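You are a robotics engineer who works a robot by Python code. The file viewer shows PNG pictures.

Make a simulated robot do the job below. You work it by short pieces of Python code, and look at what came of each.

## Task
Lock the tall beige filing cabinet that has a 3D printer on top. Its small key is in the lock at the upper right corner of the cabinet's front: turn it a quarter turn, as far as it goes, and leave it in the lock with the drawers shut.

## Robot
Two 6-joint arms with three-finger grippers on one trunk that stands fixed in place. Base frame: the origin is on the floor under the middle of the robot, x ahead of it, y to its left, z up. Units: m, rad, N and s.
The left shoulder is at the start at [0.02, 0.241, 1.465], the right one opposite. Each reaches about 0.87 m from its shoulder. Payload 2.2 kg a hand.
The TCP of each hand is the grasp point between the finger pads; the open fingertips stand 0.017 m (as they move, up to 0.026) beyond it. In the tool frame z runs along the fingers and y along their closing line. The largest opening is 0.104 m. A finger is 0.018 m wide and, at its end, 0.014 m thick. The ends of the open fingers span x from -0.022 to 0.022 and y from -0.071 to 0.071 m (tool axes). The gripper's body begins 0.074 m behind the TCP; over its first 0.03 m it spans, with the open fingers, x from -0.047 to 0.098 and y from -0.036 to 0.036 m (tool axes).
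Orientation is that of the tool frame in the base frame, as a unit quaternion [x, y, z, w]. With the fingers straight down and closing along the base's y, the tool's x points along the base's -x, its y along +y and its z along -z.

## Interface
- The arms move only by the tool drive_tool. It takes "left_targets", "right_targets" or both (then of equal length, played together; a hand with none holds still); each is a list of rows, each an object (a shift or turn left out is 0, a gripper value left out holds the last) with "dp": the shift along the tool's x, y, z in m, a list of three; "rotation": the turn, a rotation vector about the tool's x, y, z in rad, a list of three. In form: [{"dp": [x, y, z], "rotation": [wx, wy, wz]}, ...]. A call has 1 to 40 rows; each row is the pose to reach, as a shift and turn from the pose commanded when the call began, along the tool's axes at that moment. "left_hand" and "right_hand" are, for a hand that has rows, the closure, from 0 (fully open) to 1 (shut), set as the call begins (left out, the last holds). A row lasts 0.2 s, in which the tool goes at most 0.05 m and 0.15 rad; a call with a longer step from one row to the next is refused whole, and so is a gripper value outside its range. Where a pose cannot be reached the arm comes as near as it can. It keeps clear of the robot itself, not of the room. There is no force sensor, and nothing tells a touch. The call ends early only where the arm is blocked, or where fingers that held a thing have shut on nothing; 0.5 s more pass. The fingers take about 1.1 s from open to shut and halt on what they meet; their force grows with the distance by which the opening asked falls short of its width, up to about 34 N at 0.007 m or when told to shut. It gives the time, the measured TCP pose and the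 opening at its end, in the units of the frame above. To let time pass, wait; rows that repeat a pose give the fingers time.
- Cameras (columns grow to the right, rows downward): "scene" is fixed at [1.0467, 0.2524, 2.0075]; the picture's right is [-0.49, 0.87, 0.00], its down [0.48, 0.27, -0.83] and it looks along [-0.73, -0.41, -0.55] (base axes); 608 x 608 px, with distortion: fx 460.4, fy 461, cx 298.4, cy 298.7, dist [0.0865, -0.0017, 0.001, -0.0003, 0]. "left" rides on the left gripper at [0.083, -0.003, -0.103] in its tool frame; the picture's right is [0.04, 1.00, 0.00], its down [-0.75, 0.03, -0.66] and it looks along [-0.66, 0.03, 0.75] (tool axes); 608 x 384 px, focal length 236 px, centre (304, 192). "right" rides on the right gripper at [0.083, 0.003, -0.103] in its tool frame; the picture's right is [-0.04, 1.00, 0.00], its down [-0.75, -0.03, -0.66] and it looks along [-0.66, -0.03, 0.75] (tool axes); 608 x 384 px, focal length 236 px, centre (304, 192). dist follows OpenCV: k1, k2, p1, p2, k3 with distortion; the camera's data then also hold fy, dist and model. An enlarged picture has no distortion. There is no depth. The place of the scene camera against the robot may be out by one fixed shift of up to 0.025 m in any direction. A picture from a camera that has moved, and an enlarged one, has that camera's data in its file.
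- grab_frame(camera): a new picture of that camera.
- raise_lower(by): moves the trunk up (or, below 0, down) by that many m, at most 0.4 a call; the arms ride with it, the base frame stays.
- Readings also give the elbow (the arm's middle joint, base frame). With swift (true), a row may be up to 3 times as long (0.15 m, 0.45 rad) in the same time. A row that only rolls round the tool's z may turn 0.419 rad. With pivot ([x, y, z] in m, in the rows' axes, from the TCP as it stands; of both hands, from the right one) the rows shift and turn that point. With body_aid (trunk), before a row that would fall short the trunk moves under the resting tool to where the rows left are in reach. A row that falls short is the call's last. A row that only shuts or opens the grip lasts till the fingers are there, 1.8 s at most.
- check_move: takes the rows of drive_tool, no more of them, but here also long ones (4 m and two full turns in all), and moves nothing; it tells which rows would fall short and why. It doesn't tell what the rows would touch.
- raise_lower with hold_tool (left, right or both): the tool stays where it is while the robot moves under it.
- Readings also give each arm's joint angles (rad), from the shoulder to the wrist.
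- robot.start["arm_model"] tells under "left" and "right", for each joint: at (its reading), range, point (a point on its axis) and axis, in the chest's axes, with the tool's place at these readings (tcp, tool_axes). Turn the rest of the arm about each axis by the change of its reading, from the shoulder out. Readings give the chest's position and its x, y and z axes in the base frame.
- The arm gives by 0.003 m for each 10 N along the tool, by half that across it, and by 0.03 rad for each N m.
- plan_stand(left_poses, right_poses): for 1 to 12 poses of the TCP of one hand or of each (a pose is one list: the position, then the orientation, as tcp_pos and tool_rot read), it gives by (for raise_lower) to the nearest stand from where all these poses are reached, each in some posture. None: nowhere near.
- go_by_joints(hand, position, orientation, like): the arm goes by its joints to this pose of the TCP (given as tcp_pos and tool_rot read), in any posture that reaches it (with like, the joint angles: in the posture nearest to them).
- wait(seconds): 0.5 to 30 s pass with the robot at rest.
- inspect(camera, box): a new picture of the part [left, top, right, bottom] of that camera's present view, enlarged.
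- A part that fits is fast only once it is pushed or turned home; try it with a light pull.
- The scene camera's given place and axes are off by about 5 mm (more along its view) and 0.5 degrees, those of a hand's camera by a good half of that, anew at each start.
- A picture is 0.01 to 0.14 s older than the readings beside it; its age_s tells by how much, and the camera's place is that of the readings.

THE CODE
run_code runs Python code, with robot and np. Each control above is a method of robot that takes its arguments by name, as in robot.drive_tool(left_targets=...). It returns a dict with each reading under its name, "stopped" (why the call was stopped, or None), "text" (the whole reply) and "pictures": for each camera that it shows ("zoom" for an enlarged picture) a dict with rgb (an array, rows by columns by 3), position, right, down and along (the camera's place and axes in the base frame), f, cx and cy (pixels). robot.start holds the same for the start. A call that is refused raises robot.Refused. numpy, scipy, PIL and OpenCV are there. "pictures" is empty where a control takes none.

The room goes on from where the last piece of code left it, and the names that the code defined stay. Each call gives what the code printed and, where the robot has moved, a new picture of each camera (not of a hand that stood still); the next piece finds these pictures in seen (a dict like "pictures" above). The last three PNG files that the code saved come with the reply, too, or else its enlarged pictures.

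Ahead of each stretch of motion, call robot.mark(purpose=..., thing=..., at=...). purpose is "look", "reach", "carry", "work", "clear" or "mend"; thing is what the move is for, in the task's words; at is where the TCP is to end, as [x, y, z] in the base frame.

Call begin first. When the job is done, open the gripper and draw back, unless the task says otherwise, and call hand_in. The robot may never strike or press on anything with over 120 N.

Request:
begin()

```text
The code runs in /workdir/runs/start0.
time_s: 0.0
left_tcp_pos: [0.2666, 0.3313, 1.4092]
left_tool_rot: [0.0, 1.0, 0.0, 0.0]
left_finger_gap: 0.1043
left_joint angles: [0.209, 2.428, 0.0, 2.37, -0.766, 1.175, -2.608]
left_elbow: [-0.0035, 0.4629, 1.7235]
right_tcp_pos: [0.3516, -0.4475, 1.4885]
right_tool_rot: [0.0, 1.0, -0.001, -0.001]
right_finger_gap: 0.1041
right_joint angles: [0.072, 2.372, 0.0, 1.813, 2.368, -1.468, 0.168]
right_elbow: [0.0362, -0.4793, 1.7115]
trunk travel left (down, up): [-0.656, 0.085]
chest position: [0.002, -0.0004, 1.4637]
chest axes: [[1.0, 0.0004, -0.0017], [-0.0004, 1.0, 0.0], [0.0017, 0.0, 1.0]]
at 0 s; pictures: scene, right, left
```

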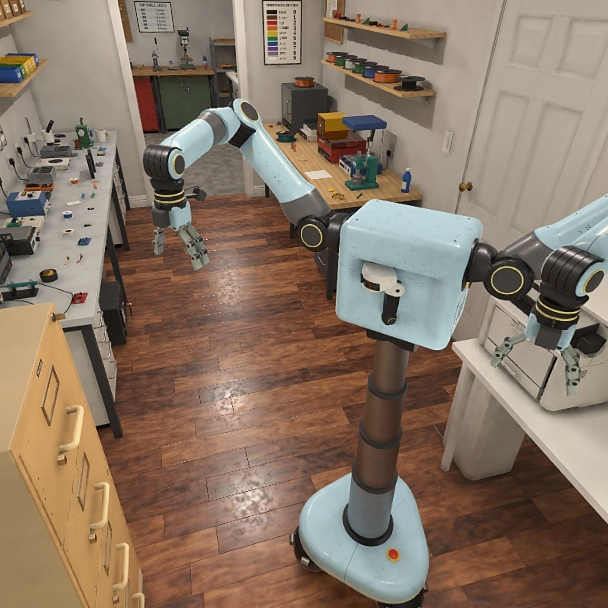

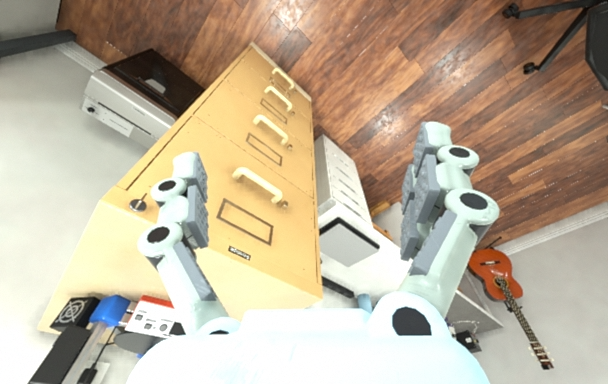

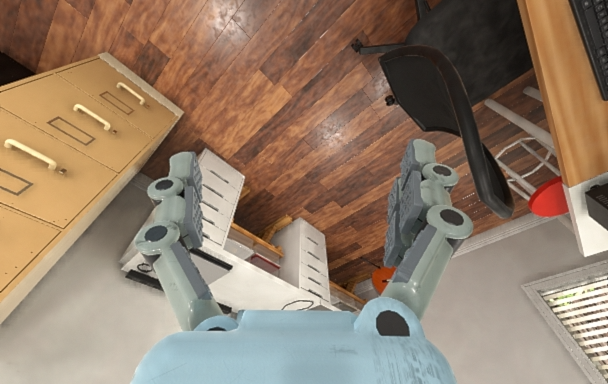

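```python
import json
s=robot.start
for k,v in s.items():
    if k not in('pictures','text'): print(k,v)
for c,p in s['pictures'].items():
    print(c,{k:v for k,v in p.items() if k!='rgb'})
a=robot.inspect(camera='scene',box=[10,270,110,370])
b=robot.inspect(camera='right',box=[100,170,180,240])
for r in (a,b):
    print(r['text']); print({k:(v if k!='rgb' else v.shape) for k,v in r['pictures']['zoom'].items()})
```

```text
stopped None
time_s 0.0
left_tcp_pos [0.2666, 0.3313, 1.4092]
left_tool_rot [0.0, 1.0, 0.0, 0.0]
left_finger_gap 0.1043
left_joint angles [0.209, 2.428, 0.0, 2.37, -0.766, 1.175, -2.608]
left_elbow [-0.0035, 0.4629, 1.7235]
right_tcp_pos [0.3516, -0.4475, 1.4885]
right_tool_rot [0.0, 1.0, -0.001, -0.001]
right_finger_gap 0.1041
right_joint angles [0.072, 2.372, 0.0, 1.813, 2.368, -1.468, 0.168]
right_elbow [0.0362, -0.4793, 1.7115]
trunk travel left (down, up) [-0.656, 0.085]
chest position [0.002, -0.0004, 1.4637]
chest axes [[1.0, 0.0004, -0.0017], [-0.0004, 1.0, 0.0], [0.0017, 0.0, 1.0]]
arm_model {'left': {'at': [0.20961, 2.42863, 0.0, 2.36998, -0.7669, 1.17391, -2.60839], 'range': [[-1.15192, 2.96706], [-0.40143, 2.56563], [0.0, 0.0], [0.03491, 2.51327], [-2.86234, 2.86234], [-2.00713, 2.00713], [-3.00197, 3.00197]], 'point': [[0.0197, 0.1702, 0.0002], [0.0197, 0.2412, 0.0002], [0.0035, 0.3086, 0.0764], [-0.0046, 0.4657, 0.2605], [0.094, 0.4321, 0.2417], [0.2652, 0.331, 0.1587], [0.2653, 0.331, 0.1037]], 'axis': [[0.0, -1.0, 0.0], [0.9781, 0.0, 0.2082], [0.0, 0.0, 0.0], [0.1362, 0.7564, -0.6398], [-0.7949, 0.4689, 0.3851], [0.5084, 0.8611, 0.0008], [-0.0017, 0.0001, 1.0]], 'slides': [False, False, False, False, False, False, False], 'tcp': [0.2656, 0.331, -0.0535], 'tool_axes': [[-1.0, 0.0, -0.0017], [0.0, 1.0, -0.0001], [0.0017, -0.0001, -1.0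]]}, 'right': {'at': [0.07173, 2.37138, 0.0, 1.8127, 2.36859, -1.46712, 0.16808], 'range': [[-1.15192, 2.96706], [-0.40143, 2.56563], [0.0, 0.0], [0.03491, 2.51327], [-2.86234, 2.86234], [-2.00713, 2.00713], [-3.00197, 3.00197]], 'point': [[0.0197, -0.1702, 0.0003], [0.0197, -0.2412, 0.0003], [0.0144, -0.3129, 0.074], [0.0324, -0.4801, 0.2481], [0.1375, -0.4838, 0.2595], [0.3488, -0.4479, 0.2376], [0.3489, -0.4478, 0.1826]], 'axis': [[0.0, -1.0, 0.0], [-0.9974, 0.0, -0.0719], [0.0, 0.0, 0.0], [-0.05, 0.7178, 0.6945], [0.9807, 0.1668, -0.1017], [0.1677, -0.9858, 0.0002], [0.0018, 0.0001, -1.0]], 'slides': [False, False, False, False, False, False, False], 'tcp': [0.3492, -0.4478, 0.0254], 'tool_axes': [[-1.0, -0.0004, -0.0018], [-0.0004, 1.0, 0.0001], [0.0018, 0.0001, -1.0]]}}
scene {'position': array([1.0467, 0.2524, 2.0075]), 'right': array([-0.4867,  0.8736,  0.    ]), 'down': array([ 0.4846,  0.27  , -0.8321]), 'along': array([-0.7268, -0.405 , -0.5547]), 'f': 460.4, 'cx': 298.4, 'cy': 298.7, 'fy': 461.0, 'dist': array([ 0.0865, -0.0017,  0.001 , -0.0003,  0.    ]), 'model': 'radial', 'age_s': 0.037}
right {'position': array([ 0.267 , -0.4444,  1.5934]), 'right': array([ 3.860e-02,  9.992e-01, -1.000e-04]), 'down': array([ 0.7541, -0.0291,  0.6561]), 'along': array([ 0.6556, -0.0255, -0.7547]), 'f': 235.5, 'cx': 304.0, 'cy': 192.0, 'age_s': 0.027}
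left {'position': array([0.1842, 0.328 , 1.5117]), 'right': array([-3.980e-02,  9.992e-01, -1.000e-04]), 'down': array([0.7544, 0.0302, 0.6556]), 'along': array([ 0.6551,  0.026 , -0.7551]), 'f': 235.5, 'cx': 304.0, 'cy': 192.0, 'age_s': 0.027}
6.18 times; it has an f, cx and cy of its own
{'position': array([1.0467, 0.2524, 2.0075]), 'right': array([-0.4867,  0.8736,  0.    ]), 'down': array([ 0.4846,  0.27  , -0.8321]), 'along': array([-0.7268, -0.405 , -0.5547]), 'f': 2847.4, 'cx': 1740.9, 'cy': 175.1, 'age_s': 0.037, 'rgb': (608, 608, 3)}
5.48 times; it has an f, cx and cy of its own
{'position': array([ 0.267 , -0.4444,  1.5934]), 'right': array([ 3.860e-02,  9.992e-01, -1.000e-04]), 'down': array([ 0.7541, -0.0291,  0.6561]), 'along': array([ 0.6556, -0.0255, -0.7547]), 'f': 1291.7, 'cx': 1203.7, 'cy': 120.7, 'age_s': 0.027, 'rgb': (384, 608, 3)}
at 0 s; pictures: 002_zoom.png, 003_zoom.png
```

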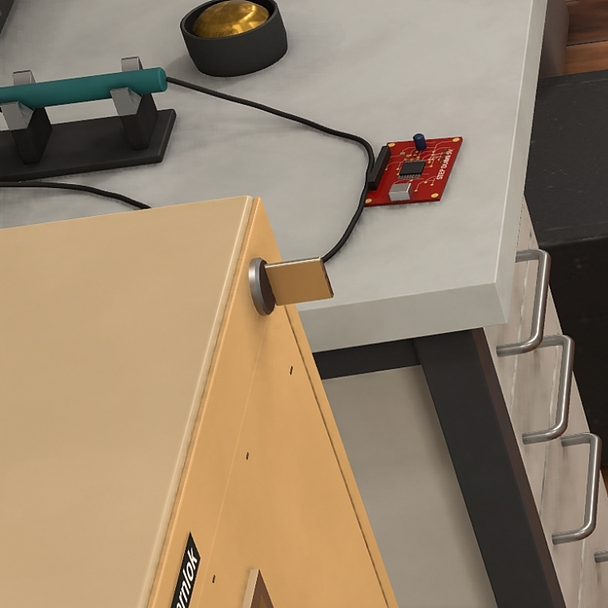

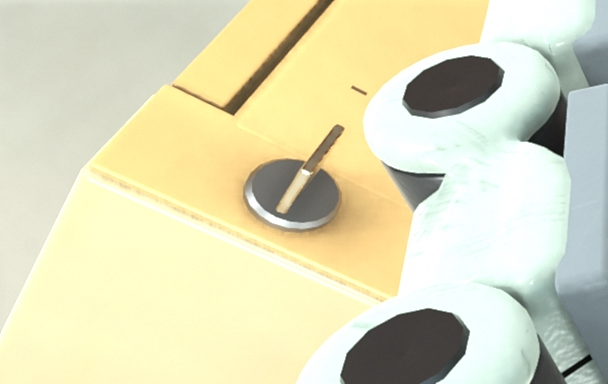

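```python
import cv2
from PIL import Image
from scipy.spatial.transform import Rotation as Rot
def ray(p,uv):
    u,v=uv
    if 'dist' in p:
        K=np.array([[p['f'],0,p['cx']],[0,p['fy'],p['cy']],[0,0,1]])
        x,y=cv2.undistortPoints(np.array([[[u,v]]],float),K,np.array(p['dist']))[0,0]
    else:
        x=(u-p['cx'])/p['f'];y=(v-p['cy'])/p['f']
    d=x*np.array(p['right'])+y*np.array(p['down'])+np.array(p['along'])
    return np.array(p['position']),d/np.linalg.norm(d)
def tri(rs):
    A=0;b=0
    for o,d in rs:
        M=np.eye(3)-np.outer(d,d);A=A+M;b=b+M@o
    X=np.linalg.solve(A,b)
    return X,[float(np.linalg.norm(np.cross(X-o,d))) for o,d in rs]
def proj(p,X):
    d=np.array(X)-p['position']
    return np.array([p['cx']+p['f']*(d@p['right'])/(d@p['along']),p['cy']+p['f']*(d@p['down'])/(d@p['along'])])
def atz(r,z):
    o,d=r;return o+d*(z-o[2])/d[2]
za=a['pictures']['zoom'];zb=b['pictures']['zoom']
for n,ua,ub in [('top outer',(322,258),(305,172)),('bot outer',(333,296),(339,127)),('top inner',(266,264),(282,210)),('lock c',(265,286),(293,191)),('corner',(255,197),(88,166))]:
    print(n,tri([ray(za,ua),ray(zb,ub)]))
for c in ('scene','right','left'):
    im=Image.fromarray(s['pictures'][c]['rgb']);im.resize((im.width*2,im.height*2),Image.LANCZOS).save(f's_{c}.png')
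```

```text
top outer (array([ 0.50343397, -0.70547398,  1.33606051]), [0.004423397947276988, 0.004423397947277003])
bot outer (array([ 0.50370848, -0.70592752,  1.31701965]), [0.004571548211653207, 0.0045715482116532175])
top inner (array([ 0.5179847 , -0.71994175,  1.33642642]), [0.005096890905186744, 0.00509689090518631])
lock c (array([ 0.51994502, -0.72291149,  1.32611093]), [0.004651838779509978, 0.00465183877950999])
corner (array([ 0.4933866 , -0.75691528,  1.34245685]), [0.004728079910219211, 0.004728079910219068])
at 0 s; pictures: s_scene.png, s_right.png, s_left.png
```

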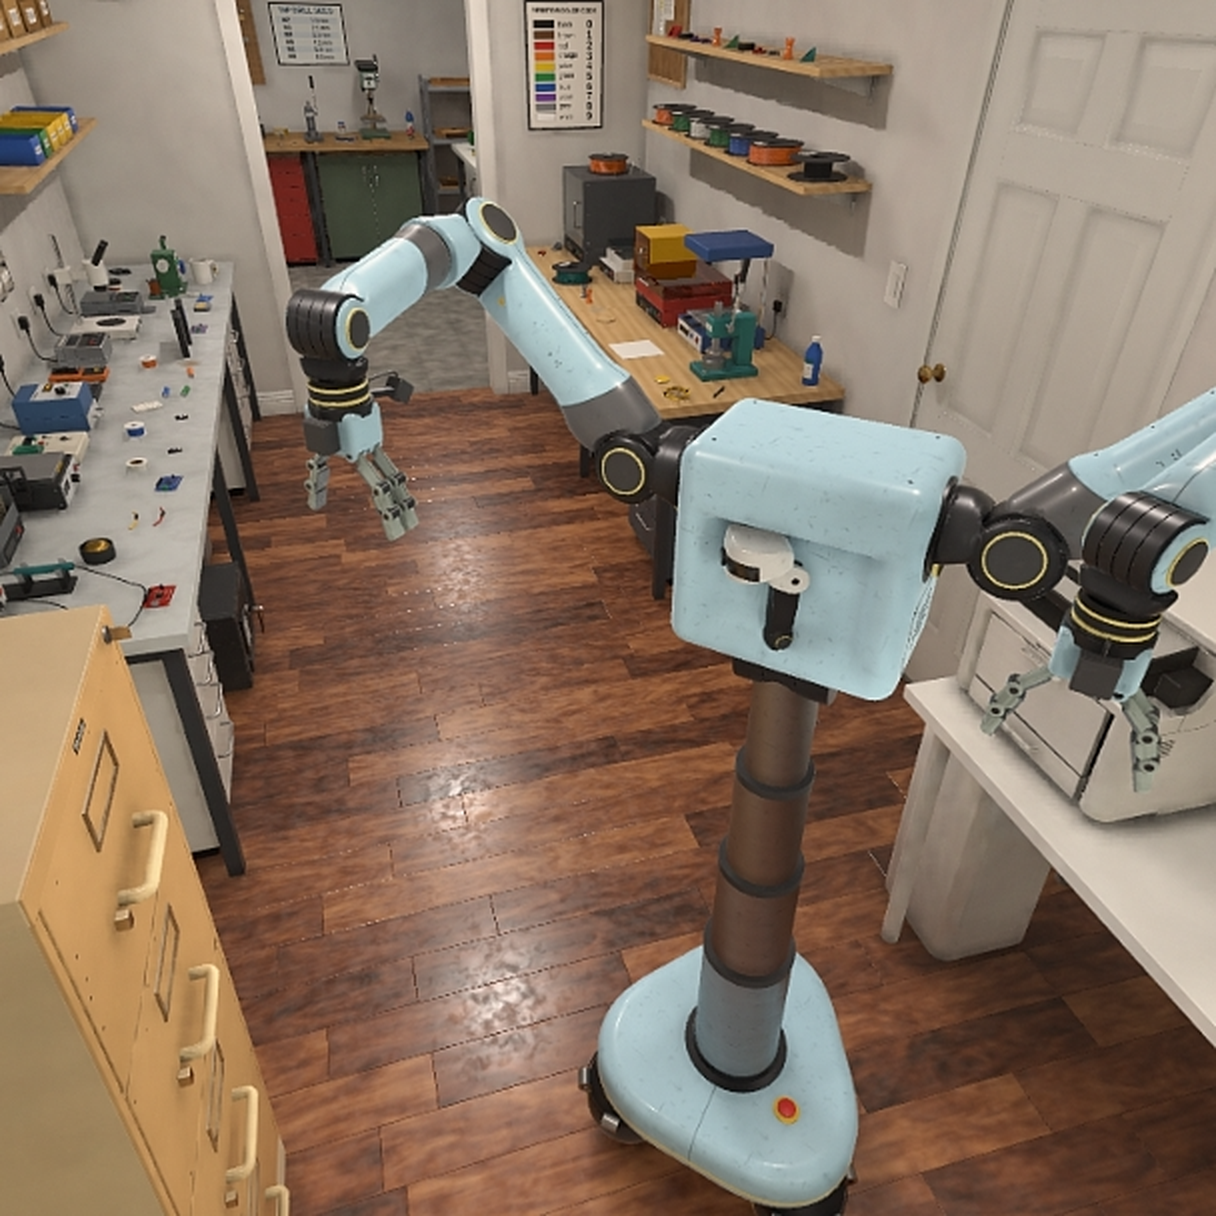

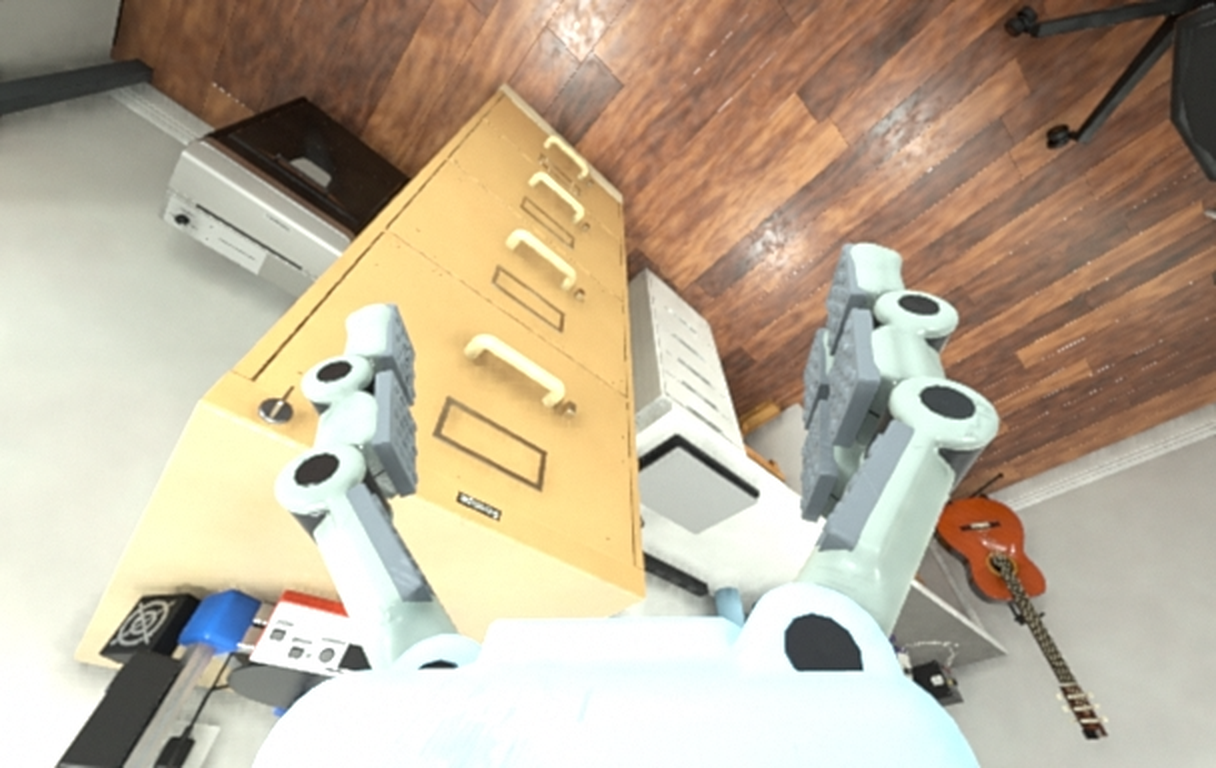

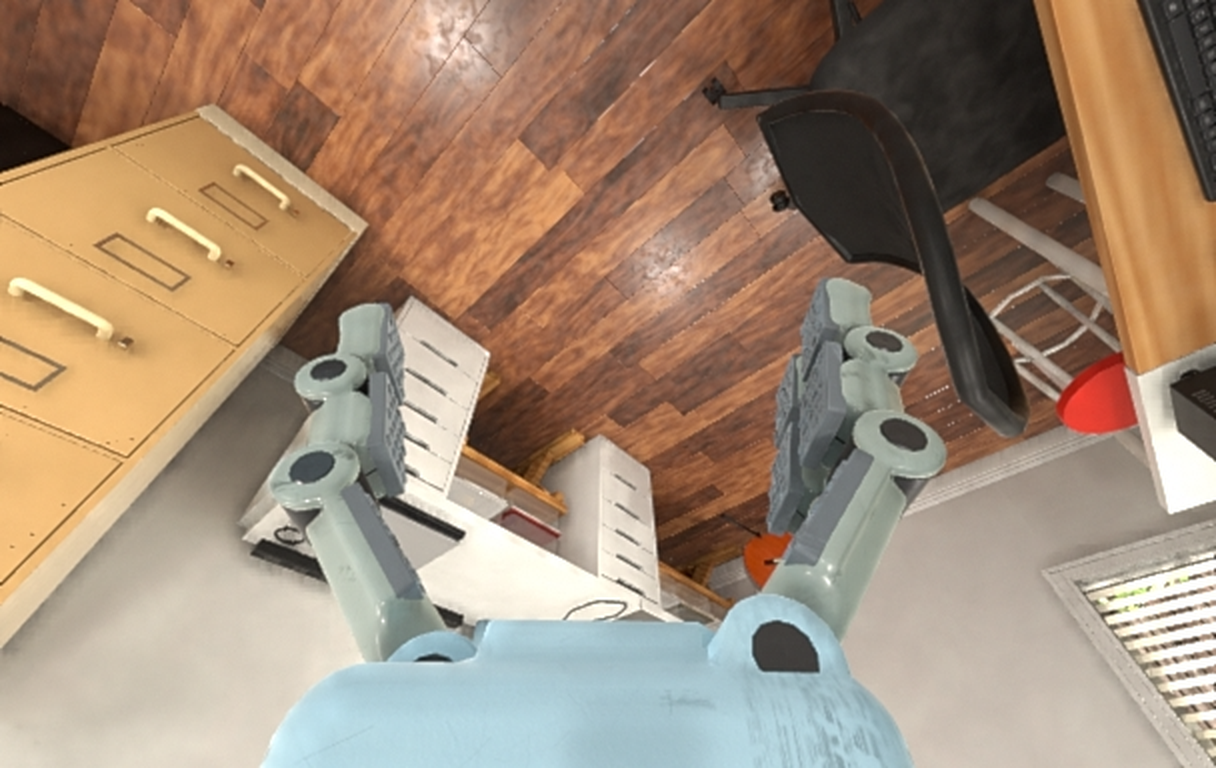

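```python
P=s['pictures']
def h(uv): return ((uv[0]+.5)/2-.5,(uv[1]+.5)/2-.5)
for c,u1,u2,z in [('right',(203,402),(643,598),1.342),('scene',(104,607),(20,905),1.342),('right',(503,86),(623,196),0),('left',(213,105),(367,225),0),('right',(386,230),(632,402),1.0),('left',(0,405),(123,460),1.0),('left',(0,213),(237,345),0.68)]:
    A=atz(ray(P[c],h(u1)),z);B=atz(ray(P[c],h(u2)),z)
    print(c,A,B,np.linalg.norm(A-B),np.degrees(np.arctan2(*(B-A)[[1,0]])))
print(tri([ray(P['right'],h((643,598))),ray(P['scene'],h((20,905)))]))
print(tri([ray(P['right'],h((623,196))),ray(P['left'],h((367,225)))]))
print(tri([ray(P['right'],h((503,86))),ray(P['left'],h((213,105)))]))
r1=robot.inspect(camera='scene',box=[0,290,200,608])
r2=robot.inspect(camera='right',box=[90,30,340,310])
r3=robot.inspect(camera='scene',box=[125,170,235,280])
```

```text
right [ 0.49090988 -0.7497096   1.342     ] [ 0.81688435 -0.42543433  1.342     ] 0.45979756760295515 44.85027753513305
scene [ 0.49342795 -0.76447996  1.342     ] [ 0.82056792 -0.43273254  1.342     ] 0.46591513007940155 45.40065036320969
right [ 0.49711261 -0.75868665  0.        ] [ 0.82302873 -0.41791788  0.        ] 0.4715343795523426 46.27624575125108
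left [ 0.50244005 -0.76997506  0.        ] [ 0.83407548 -0.4402657   0.        ] 0.46764336090874353 44.833134541679684
right [ 0.50561626 -0.74296031  1.        ] [ 0.82401317 -0.42549064  1.        ] 0.4496260562284536 44.916450198366675
left [ 0.70499907 -0.56206574  1.        ] [ 0.82750264 -0.45865167  1.        ] 0.16031716528682916 40.170115340823614
left [ 0.54563268 -0.7399033   0.68      ] [ 0.8241194  -0.45713172  0.68      ] 0.3968811124327527 45.437409724281004
(array([ 0.82052212, -0.42760733,  1.3427842 ]), [0.0031758770608659764, 0.0031758770608659114])
(array([ 0.81158951, -0.41810965,  0.04343679]), [0.003547734226795839, 0.0035477342267960467])
(array([ 0.49589352, -0.75418688,  0.02183662]), [0.0019298515505172377, 0.0019298515505172544])
at 0 s; pictures: 004_zoom.png, 005_zoom.png, 006_zoom.png
```

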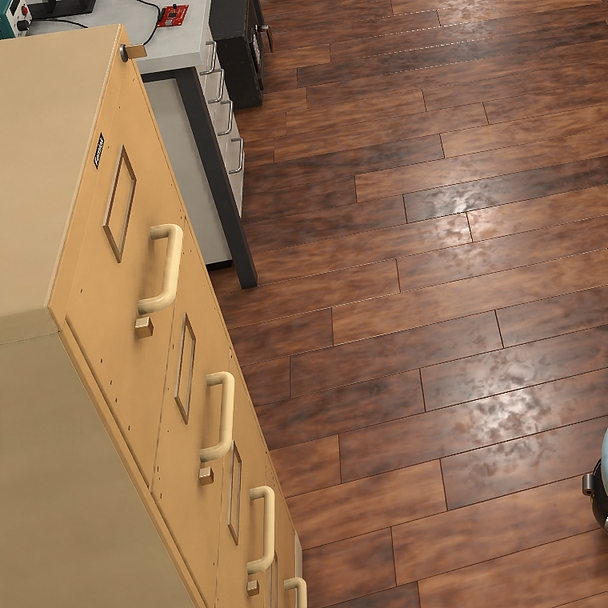

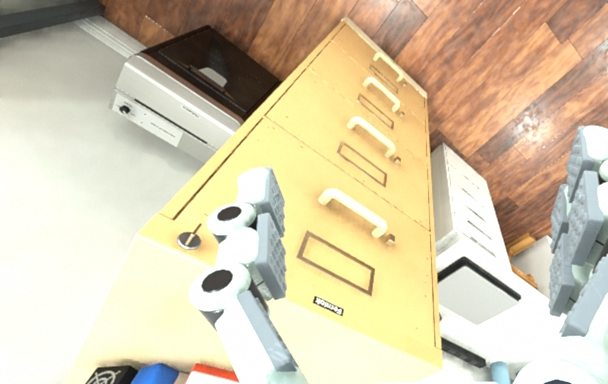

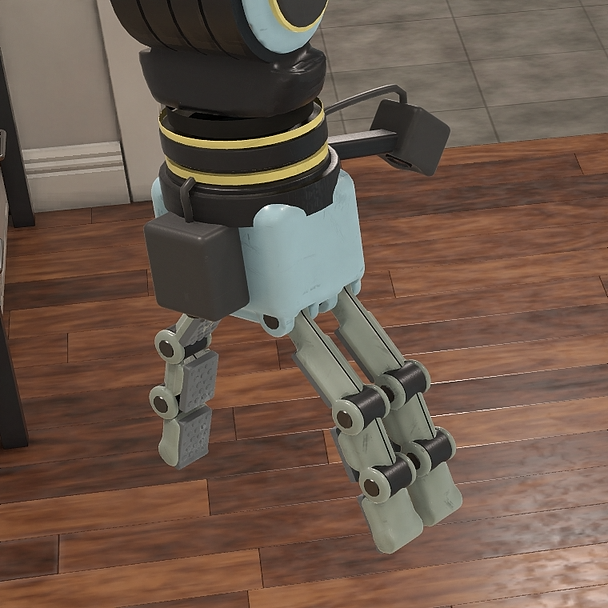

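```python
ang=np.radians(45.1)
t=np.array([np.cos(ang),np.sin(ang),0]); n=np.array([np.sin(ang),-np.cos(ang),0])
Rg=np.column_stack([np.cross(t,n),t,n])
lock=np.array([0.518,-0.7195,1.3265])
cur_p=np.array(s['right_tcp_pos']);cur_R=Rot.from_quat(s['right_tool_rot']).as_matrix()
def rows(poses,p0,R0):
    return [{'dp':(R0.T@(p-p0)).tolist(),'rotation':Rot.from_matrix(R0.T@R).as_rotvec().tolist()} for p,R in poses]
def roll(R,deg): return R@Rot.from_rotvec([0,0,np.radians(deg)]).as_matrix()
pre=lock-n*0.085
gr=lock-n*0.029
for d in (90,-90):
    print(robot.check_move(right_targets=rows([(pre,Rg),(gr,Rg),(gr,roll(Rg,d))],cur_p,cur_R))['text'])
M=s['arm_model']['right']
def fk(q,chest=np.array(s['chest position']),CA=np.array(s['chest axes']).T):
    R=np.eye(3);T=np.zeros(3);pts=[]
    for i in range(7):
        ax=np.array(M['axis'][i]);pt=np.array(M['point'][i])
        pts.append(chest+CA@(R@pt+T))
        Ri=Rot.from_rotvec(ax*(q[i]-M['at'][i])).as_matrix()
        T=T+R@(pt-Ri@pt);R=R@Ri
    return chest+CA@(R@np.array(M['tcp'])+T),CA@R@np.array(M['tool_axes']).T,pts
from scipy.optimize import least_squares
def ik(p,R,q0):
    idx=[0,1,3,4,5,6]
    def f(x):
        q=np.zeros(7);q[idx]=x;pp,RR,_=fk(q)
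        return np.r_[pp-p,0.3*Rot.from_matrix(R.T@RR).as_rotvec()]
    r=least_squares(f,np.array(q0)[idx]);q=np.zeros(7);q[idx]=r.x;return q,np.linalg.norm(r.fun)
rv=Rot.from_matrix(cur_R.T@Rg).as_rotvec();print(np.linalg.norm(rv))
q=np.array(s['right_joint angles'])
for u in np.linspace(0,1,15):
    p=cur_p+(pre-cur_p)*u;R=cur_R@Rot.from_rotvec(rv*u).as_matrix()
    q,e=ik(p,R,q);print(round(u,2),q.round(2),round(e,4),fk(q)[2][3].round(3),fk(q)[2][5].round(3))
print(ik(gr,Rg,q))
```

```text
right hand would fall short: row 1, 2, 3 (row 1: the arm can't take that pose from this posture; short by 0.205 m and 1.239 rad; another posture of the arm reaches the last pose; with body_aid the robot looks for a place from which the rows are in reach)
right hand would fall short: row 1, 2, 3 (row 1: the arm can't take that pose from this posture; short by 0.205 m and 1.239 rad; another posture of the arm reaches the last pose; with body_aid the robot looks for a place from which the rows are in reach)
1.7181631027451039
0.0 [ 0.07  2.38  0.    1.81  2.37 -1.47  0.17] 0.0 [ 0.036 -0.479  1.713] [ 0.352 -0.447  1.701]
0.07 [ 0.13  2.28  0.    1.87  2.22 -1.41  0.28] 0.0 [ 0.023 -0.502  1.689] [ 0.337 -0.453  1.688]
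0.14 [ 0.2   2.16  0.    1.93  2.03 -1.4   0.4 ] 0.0 [ 0.014 -0.528  1.656] [ 0.323 -0.457  1.672]
0.21 [ 0.3   1.99  0.    2.    1.81 -1.45  0.52] 0.0 [ 0.011 -0.555  1.606] [ 0.311 -0.461  1.654]
0.29 [ 0.55  1.57  0.    2.05  1.45 -1.79  0.59] 0.0005 [ 0.048 -0.585  1.48 ] [ 0.3   -0.464  1.633]
0.36 [ 0.5   1.57  0.    2.07  1.33 -1.71  0.64] 0.0167 [ 0.049 -0.585  1.478] [ 0.306 -0.46   1.618]
0.43 [ 0.43  1.57  0.    2.09  1.2  -1.64  0.71] 0.0316 [ 0.05  -0.585  1.477] [ 0.313 -0.455  1.598]
0.5 [ 0.35  1.57  0.    2.1   1.06 -1.56  0.81] 0.0445 [ 0.051 -0.585  1.475] [ 0.321 -0.45   1.574]
0.57 [ 0.26  1.57  0.    2.12  0.89 -1.49  0.93] 0.0547 [ 0.051 -0.585  1.472] [ 0.328 -0.445  1.544]
0.64 [ 0.14  1.57  0.    2.13  0.7  -1.42  1.07] 0.0613 [ 0.052 -0.585  1.468] [ 0.334 -0.442  1.508]
0.71 [ 0.01  1.57  0.    2.13  0.48 -1.35  1.25] 0.0634 [ 0.052 -0.585  1.464] [ 0.338 -0.444  1.467]
0.79 [-0.13  1.57  0.    2.1   0.25 -1.3   1.44] 0.0603 [ 0.052 -0.585  1.46 ] [ 0.338 -0.451  1.424]
0.86 [-0.25  1.57  0.    2.06  0.02 -1.26  1.65] 0.0515 [ 0.051 -0.585  1.456] [ 0.336 -0.464  1.382]
0.93 [-0.36  1.57  0.    2.   -0.18 -1.25  1.85] 0.0373 [ 0.05  -0.585  1.453] [ 0.332 -0.482  1.345]
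1.0 [-0.45  1.57  0.    1.93 -0.34 -1.25  2.02] 0.0186 [ 0.049 -0.585  1.451] [ 0.326 -0.501  1.317]
(array([-0.57860433,  1.77375771,  0.        ,  1.75755688, -0.26794771,
       -1.11632179,  2.25780374]), np.float64(7.799622540981253e-09))
at 0 s; pictures: scene
```

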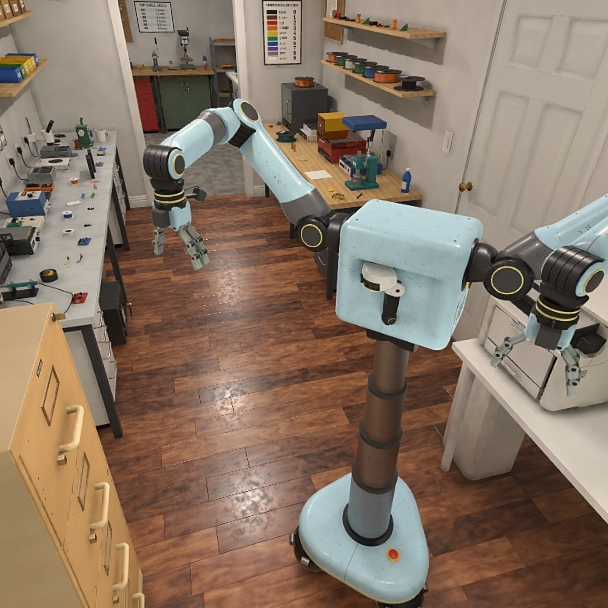

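```python
rng=np.random.default_rng(0)
lo=np.array(M['range'])[:,0];hi=np.array(M['range'])[:,1]
def allik(p,R,N=60):
    out=[]
    for _ in range(N):
        q,e=ik(p,R,lo+(hi-lo)*rng.random(7))
        q=(q+np.pi)%(2*np.pi)-np.pi
        if e<1e-4 and np.all(q>=lo-1e-6) and np.all(q<=hi+1e-6) and not any(np.allclose(q,o,atol=.02) for o in out): out.append(q)
    return out
for dz in (0,0.08):
  for nm,p in (('pre',pre),('gr',gr)):
    for rl in (0,180):
        for q in allik(p-[0,0,dz],roll(Rg,rl),40): print(dz,nm,rl,q.round(2),(fk(q)[2][3]+[0,0,dz]).round(2))
for rl in (0,180):
    ps=[list(p)+list(Rot.from_matrix(roll(Rg,rl+d)).as_quat()) for p in (pre,gr) for d in (-90,0,90)]
    print(robot.plan_stand(right_poses=[[float(x) for x in p] for p in ps])['text'])
```

```text
0 gr 0 [-0.58  1.77  0.    1.76 -0.27 -1.12  2.26] [ 0.09 -0.58  1.51]
0 gr 0 [-0.22  1.37  0.    1.76 -0.36 -0.98  1.79] [ 0.04 -0.58  1.39]
0 gr 0 [-0.22  1.37  0.    1.76  2.78  0.98 -1.36] [ 0.04 -0.58  1.39]
0 gr 180 [-0.22  1.37  0.    1.76  2.78  0.98  1.79] [ 0.04 -0.58  1.39]
0 gr 180 [-0.58  1.77  0.    1.76 -0.27 -1.12 -0.88] [ 0.09 -0.58  1.5 ]
0 gr 180 [-0.22  1.37  0.    1.76 -0.36 -0.98 -1.35] [ 0.04 -0.58  1.39]
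0.08 pre 0 [-0.94  1.94  0.    1.84  2.85  1.4  -0.56] [ 0.14 -0.56  1.59]
0.08 pre 0 [-0.36  1.2   0.    1.84  2.55  1.06 -1.28] [ 0.01 -0.56  1.42]
0.08 pre 0 [-0.94  1.94  0.    1.84 -0.29 -1.4   2.58] [ 0.14 -0.56  1.59]
0.08 pre 0 [-0.36  1.2   0.    1.84 -0.59 -1.06  1.86] [ 0.01 -0.56  1.42]
0.08 pre 180 [-0.36  1.2   0.    1.84 -0.59 -1.06 -1.28] [ 0.01 -0.56  1.42]
0.08 pre 180 [-0.36  1.2   0.    1.84  2.55  1.06  1.86] [ 0.01 -0.56  1.42]
0.08 pre 180 [-0.94  1.94  0.    1.84  2.85  1.4   2.58] [ 0.14 -0.56  1.59]
0.08 pre 180 [-0.94  1.94  0.    1.84 -0.29 -1.4  -0.56] [ 0.14 -0.56  1.59]
0.08 gr 0 [-0.12  1.05  0.    1.63  2.53  0.84 -1.45] [ 0.03 -0.54  1.37]
0.08 gr 0 [-1.06  2.1   0.    1.63 -0.19 -1.27  2.75] [ 0.19 -0.54  1.6 ]
0.08 gr 0 [-0.12  1.05  0.    1.63 -0.61 -0.84  1.69] [ 0.03 -0.54  1.37]
0.08 gr 180 [-1.06  2.09  0.    1.63 -0.19 -1.27 -0.39] [ 0.19 -0.54  1.6 ]
0.08 gr 180 [-0.12  1.05  0.    1.63 -0.61 -0.84 -1.45] [ 0.03 -0.54  1.37]
0.08 gr 180 [-0.12  1.05  0.    1.63  2.53  0.84  1.69] [ 0.03 -0.54  1.37]
by: -0.4
by: -0.4
at 0 s; pictures: scene
```

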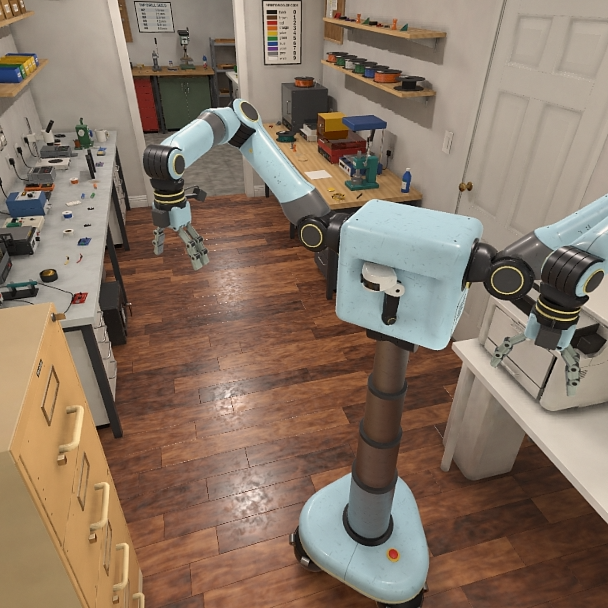

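```python
Ru=roll(Rg,180)
q0=np.array(s['right_joint angles'])
print(np.linalg.norm(Rot.from_matrix(cur_R.T@Ru).as_rotvec()))
for dz in (0.04,0.05,0.06,0.07):
    for d in (0.10,0.085,0.07,0.029):
        q,e=ik(lock-n*d-[0,0,dz],Ru,[-0.94,1.94,0,1.84,-0.29,-1.4,-0.56]);print(dz,d,q.round(2),round(e,4))
for dz in (-0.36,-0.4):
    for d in (0.10,0.029):
        q,e=ik(lock-n*d-[0,0,dz],Rg,[0.3,2.1,0,1.8,0.6,-1.,1.3]);print(dz,d,q.round(2),round(e,4))
dz=0.065
q1,e=ik(lock-n*0.075-[0,0,dz],Ru,[-0.94,1.94,0,1.84,-0.29,-1.4,-0.56])
for u in np.linspace(0,1,13):
    p,R,pts=fk(q0+(q1-q0)*u);p=p+[0,0,dz]
    print(round(u,2),p.round(3),'clear',round((lock-p)@n,3),'lat',round((p-lock)@t,3),R[:,2].round(2),R[:,0].round(2))
```

```text
2.5928306910499117
0.04 0.1 [-0.57  1.57  0.    1.95 -0.41 -1.29 -1.01] 0.0079
0.04 0.085 [-0.56  1.57  0.    1.91 -0.41 -1.24 -1.01] 0.0029
0.04 0.07 [-0.66  1.72  0.    1.86 -0.35 -1.25 -0.86] 0.0
0.04 0.029 [-0.84  1.96  0.    1.7  -0.24 -1.21 -0.59] 0.0
0.05 0.1 [-0.6   1.57  0.    1.94 -0.43 -1.29 -0.99] 0.0034
0.05 0.085 [-0.67  1.69  0.    1.9  -0.38 -1.28 -0.87] 0.0
0.05 0.07 [-0.76  1.81  0.    1.84 -0.32 -1.29 -0.74] 0.0
0.05 0.029 [-0.9   2.    0.    1.68 -0.23 -1.23 -0.54] 0.0
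0.06 0.1 [-0.7   1.68  0.    1.93 -0.4  -1.33 -0.86] 0.0
0.06 0.085 [-0.79  1.8   0.    1.88 -0.34 -1.34 -0.73] 0.0
0.06 0.07 [-0.84  1.88  0.    1.83 -0.3  -1.32 -0.65] 0.0
0.06 0.029 [-0.96  2.03  0.    1.67 -0.22 -1.24 -0.48] 0.0
0.07 0.1 [-0.82  1.8   0.    1.92 -0.36 -1.39 -0.71] 0.0
0.07 0.085 [-0.87  1.88  0.    1.86 -0.31 -1.37 -0.64] 0.0
0.07 0.07 [-0.91  1.94  0.    1.81 -0.28 -1.35 -0.57] 0.0
0.07 0.029 [-1.01  2.06  0.    1.65 -0.21 -1.26 -0.43] 0.0
-0.36 0.1 [ 0.41  1.92  0.    1.89  0.6  -1.11  1.25] 0.0
-0.36 0.029 [ 0.11  2.11  0.    1.62  0.63 -0.83  1.45] 0.0
-0.4 0.1 [ 0.34  2.12  0.    1.8   0.74 -1.    1.32] 0.0
-0.4 0.029 [ 0.08  2.22  0.    1.53  0.76 -0.76  1.41] 0.0
0.0 [ 0.351 -0.448  1.554] clear 0.31 lat 0.074 [-0. -0. -1.] [-1. -0.  0.]
0.08 [ 0.363 -0.493  1.522] clear 0.27 lat 0.051 [-0.03 -0.18 -0.98] [-0.99 -0.1   0.05]
0.17 [ 0.373 -0.536  1.495] clear 0.232 lat 0.028 [-0.04 -0.34 -0.94] [-0.97 -0.2   0.12]
0.25 [ 0.383 -0.576  1.472] clear 0.197 lat 0.007 [-0.04 -0.5  -0.87] [-0.93 -0.29  0.21]
0.33 [ 0.394 -0.611  1.453] clear 0.164 lat -0.011 [-0.02 -0.63 -0.78] [-0.88 -0.36  0.32]
0.42 [ 0.405 -0.642  1.437] clear 0.135 lat -0.025 [ 0.02 -0.74 -0.67] [-0.79 -0.42  0.44]
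0.5 [ 0.417 -0.666  1.422] clear 0.11 lat -0.033 [ 0.08 -0.83 -0.55] [-0.69 -0.44  0.57]
0.58 [ 0.429 -0.683  1.408] clear 0.089 lat -0.038 [ 0.16 -0.89 -0.44] [-0.58 -0.44  0.69]
0.67 [ 0.44  -0.694  1.395] clear 0.073 lat -0.037 [ 0.26 -0.91 -0.32] [-0.45 -0.41  0.79]
0.75 [ 0.451 -0.697  1.38 ] clear 0.063 lat -0.032 [ 0.36 -0.91 -0.22] [-0.32 -0.34  0.88]
0.83 [ 0.459 -0.694  1.364] clear 0.06 lat -0.023 [ 0.48 -0.87 -0.13] [-0.2  -0.25  0.95]
0.92 [ 0.464 -0.683  1.346] clear 0.064 lat -0.012 [ 0.6  -0.8  -0.05] [-0.09 -0.13  0.99]
1.0 [ 0.465 -0.667  1.327] clear 0.075 lat 0.0 [ 0.71 -0.71  0.  ] [ 0. -0.  1.]
at 0 s; pictures: none, as the robot has not moved
```

```python
pre=lock-n*0.085
robot.mark(purpose='reach',thing='small key in the filing cabinet lock',at=[float(x) for x in pre])
r=robot.raise_lower(by=0.07);print(r['text'])
def pose(r): return np.array(r['right_tcp_pos']),Rot.from_quat(r['right_tool_rot']).as_matrix()
cur_p,cur_R=pose(r)
dzv=np.array(r['chest position'])-np.array(s['chest position'])
q0=np.array(r['right_joint angles'])
q1,e=ik(pre-dzv,Ru,[-0.94,1.94,0,1.84,-0.29,-1.4,-0.56])
N=26
w=np.minimum(1,np.minimum(np.arange(1,N+1),np.arange(N,0,-1))/4.);us=np.cumsum(w)/w.sum()
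off=cur_p-(fk(q0)[0]+dzv)
path=[]
for u in us:
    p,R,_=fk(q0+(q1-q0)*u);path.append((p+dzv+off*(1-u),Rot.from_matrix(R).as_matrix()))
path[-1]=(pre,Ru)
print(min((lock-p)@n for p,R in path),max(np.linalg.norm(Rot.from_matrix(path[i][1].T@path[i+1][1]).as_rotvec()) for i in range(N-1)))
rw=rows(path,cur_p,cur_R)
print(robot.check_move(right_targets=rw)['text'])
```

```text
time_s: 1.4
left_tcp_pos: [0.2671, 0.329, 1.4789]
left_tool_rot: [0.0, 1.0, 0.0, -0.001]
left_finger_gap: 0.1043
left_joint angles: [0.204, 2.433, 0.0, 2.37, -0.764, 1.169, -2.609]
left_elbow: [-0.0018, 0.4651, 1.7947]
right_tcp_pos: [0.3497, -0.447, 1.558]
right_tool_rot: [-0.001, 1.0, 0.0, -0.001]
right_finger_gap: 0.1041
right_joint angles: [0.066, 2.372, 0.0, 1.812, 2.37, -1.464, 0.168]
right_elbow: [0.0346, -0.4807, 1.7808]
trunk travel left (down, up): [-0.726, 0.015]
chest position: [-0.0001, -0.0002, 1.5342]
chest axes: [[1.0, 0.0, -0.0002], [0.0, 1.0, 0.0002], [0.0002, -0.0002, 1.0]]
0.06867592307592281 0.11594934586252563
every row is in reach
at 1 s; pictures: scene, right, left
```

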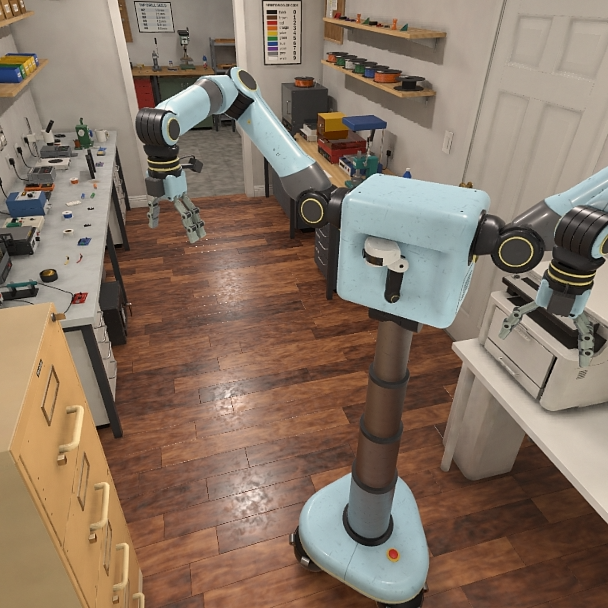

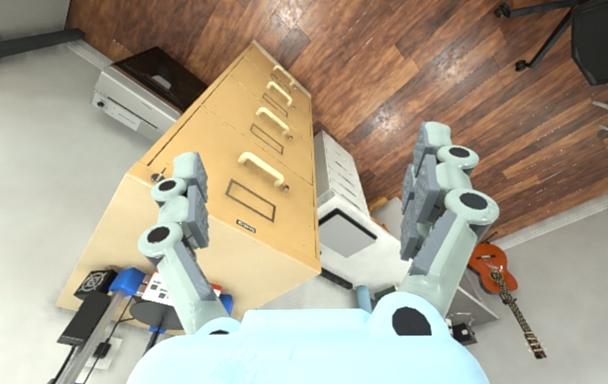

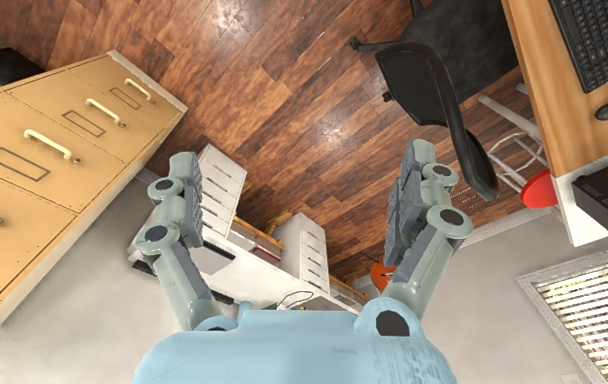

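```python
zc=robot.inspect(camera='right',box=[115,145,195,215])['pictures']['zoom']
r=robot.drive_tool(right_targets=rw,right_hand=0.72);print(r['text'])
cmd_p,cmd_R=pre.copy(),Ru.copy()
pr=robot.grab_frame(camera='right')['pictures']['right']
u,v=proj(pr,lock);print(u,v)
zd=robot.inspect(camera='right',box=[int(u-63),int(v-30),int(u+63),int(v+50)])['pictures']['zoom']
ze=robot.inspect(camera='scene',box=[35,260,135,360])['pictures']['zoom']
```

```text
time_s: 7.1
left_tcp_pos: [0.267, 0.3304, 1.4786]
left_tool_rot: [0.0, 1.0, 0.0, 0.0]
left_finger_gap: 0.1043
left_joint angles: [0.206, 2.429, 0.0, 2.368, -0.766, 1.173, -2.609]
left_elbow: [-0.0033, 0.4657, 1.796]
right_tcp_pos: [0.4584, -0.6624, 1.3271]
right_tool_rot: [0.651, -0.27, 0.656, 0.27]
right_finger_gap: 0.0289
right_joint angles: [-0.874, 1.883, 0.0, 1.852, -0.316, -1.37, -0.625]
right_elbow: [0.1217, -0.5669, 1.5793]
right joints allow a turn about the tool's z of: [3.665, -2.269]
trunk travel left (down, up): [-0.726, 0.015]
chest position: [-0.0, -0.0001, 1.5342]
chest axes: [[1.0, 0.0, -0.0002], [0.0, 1.0, 0.0], [0.0002, 0.0, 1.0]]
302.1671380764013 124.72975681866914
at 7 s; pictures: scene, right, 016_zoom.png, 019_zoom.png, 020_zoom.png
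```

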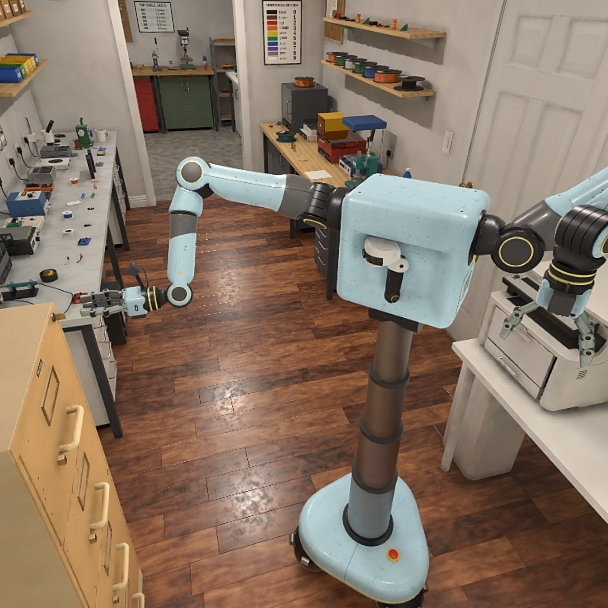

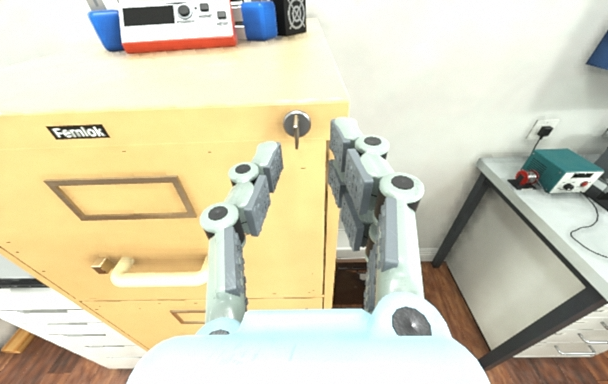

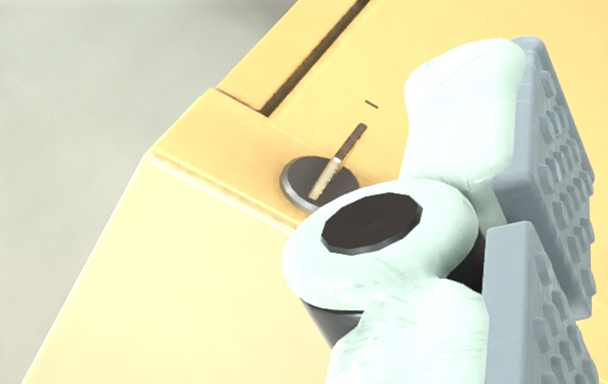

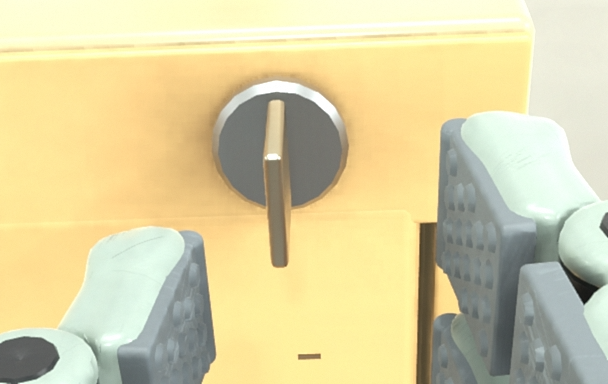

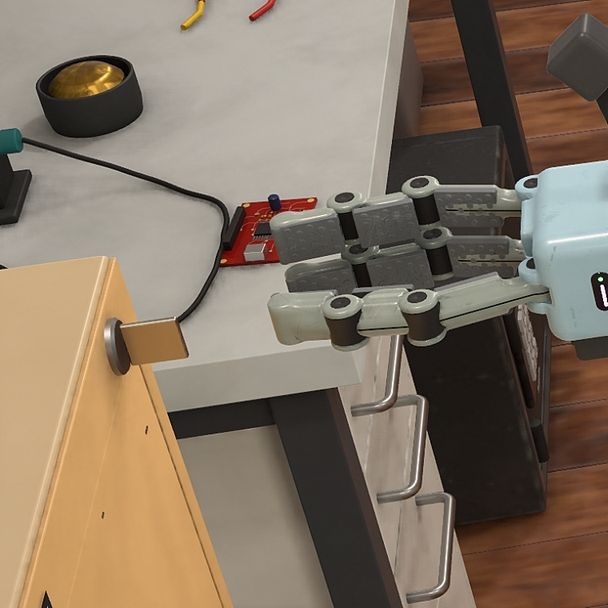

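```python
mp,mR=pose(r)
def loc(X): return (Ru.T@(X-mp)).round(4)
print(Rot.from_matrix(Ru.T@mR).as_rotvec(), Ru.T@(mp-pre))
for nm,ub,uc,ud,ua in [('top outer',(305,172),(336,160),(272,157),(322,258)),('bot outer',(339,127),(363,125),(279,266),(333,296)),('top inner',(282,210),(314,197),(277,101),(266,264))]:
    X,e=tri([ray(zb,ub),ray(zc,uc),ray(zd,ud)]);print(nm,X.round(4),loc(X),np.round(e,4))
    X,e=tri([ray(za,ua),ray(zd,ud)]);print('   scene',X.round(4),loc(X),np.round(e,4))
for nm,ud,ue in [('R finger',(445,122),(272,224)),('L finger',(200,234),(272,294))]:
    X,e=tri([ray(ze,ue),ray(zd,ud)]);print(nm,loc(X),np.round(e,4))
# fingertip from the hand camera alone, by known y and x
for ud,y,x in [((443,123),0.01445,0.022),((201,235),-0.01445,0.009)]:
    o,d=ray(zd,ud);o=mR.T@(o-mp);d=mR.T@d
    print(o.round(4),(o+d*(y-o[1])/d[1]).round(4),(o+d*(x-o[0])/d[0]).round(4))
for pt in ([0.022,0.01445,0.025],[0.009,-0.01445,0.025],[-0.004,0.01445,0.025]):
    print(pt,proj(ze,mp+mR@np.array(pt)).round(1),proj(zd,mp+mR@np.array(pt)).round(1))
A=atz(ray(pr,(0,116)),1.34);B=atz(ray(pr,(348,101.5)),1.34);print(np.degrees(np.arctan2(*(A-B)[[1,0]])))
Image.fromarray(ze['rgb'][180:400,80:400]).resize((1280,880),Image.LANCZOS).save('e.png')
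Image.fromarray(zd['rgb']).resize((1216,768),Image.LANCZOS).save('d.png')
Image.fromarray(pr['rgb']).resize((1216,768),Image.LANCZOS).save('p.png')
```

```text
[5.40405509e-05 6.53539323e-03 2.70036920e-03] [0.0006     0.00162374 0.00247768]
top outer [ 0.4974 -0.6957  1.3399] [ 0.0128 -0.0039  0.0512] [0.001  0.0012 0.0017]
   scene [ 0.5058 -0.7031  1.3383] [ 0.0112 -0.0046  0.0623] [0.0039 0.0039]
bot outer [ 0.4963 -0.6946  1.3227] [-0.0044 -0.004   0.0496] [0.001  0.0012 0.0017]
   scene [ 0.506  -0.7032  1.3193] [-0.0078 -0.0047  0.0625] [0.0042 0.0042]
top inner [ 0.5112 -0.7092  1.3401] [ 0.013  -0.0041  0.0704] [0.001  0.0009 0.0012]
   scene [ 0.5203 -0.7181  1.3388] [ 0.0117 -0.0042  0.0832] [0.0041 0.0041]
R finger [0.034  0.0185 0.0228] [0.0048 0.0048]
L finger [ 0.0203 -0.0117  0.023 ] [0.0043 0.0043]
[ 0.0857  0.0034 -0.1037] [0.0372 0.0144 0.0048] [0.022  0.0179 0.0387]
[ 0.0857  0.0034 -0.1037] [ 0.0118 -0.0144  0.0296] [ 0.009  -0.0151  0.0347]
[0.022, 0.01445, 0.025] [279.1 264.2] [424.4 171.4]
[0.009, -0.01445, 0.025] [280.3 329. ] [200.7 271.7]
[-0.004, 0.01445, 0.025] [294.6 315.9] [419.8 346.6]
44.99610510913795
at 7 s; pictures: e.png, d.png, p.png
```

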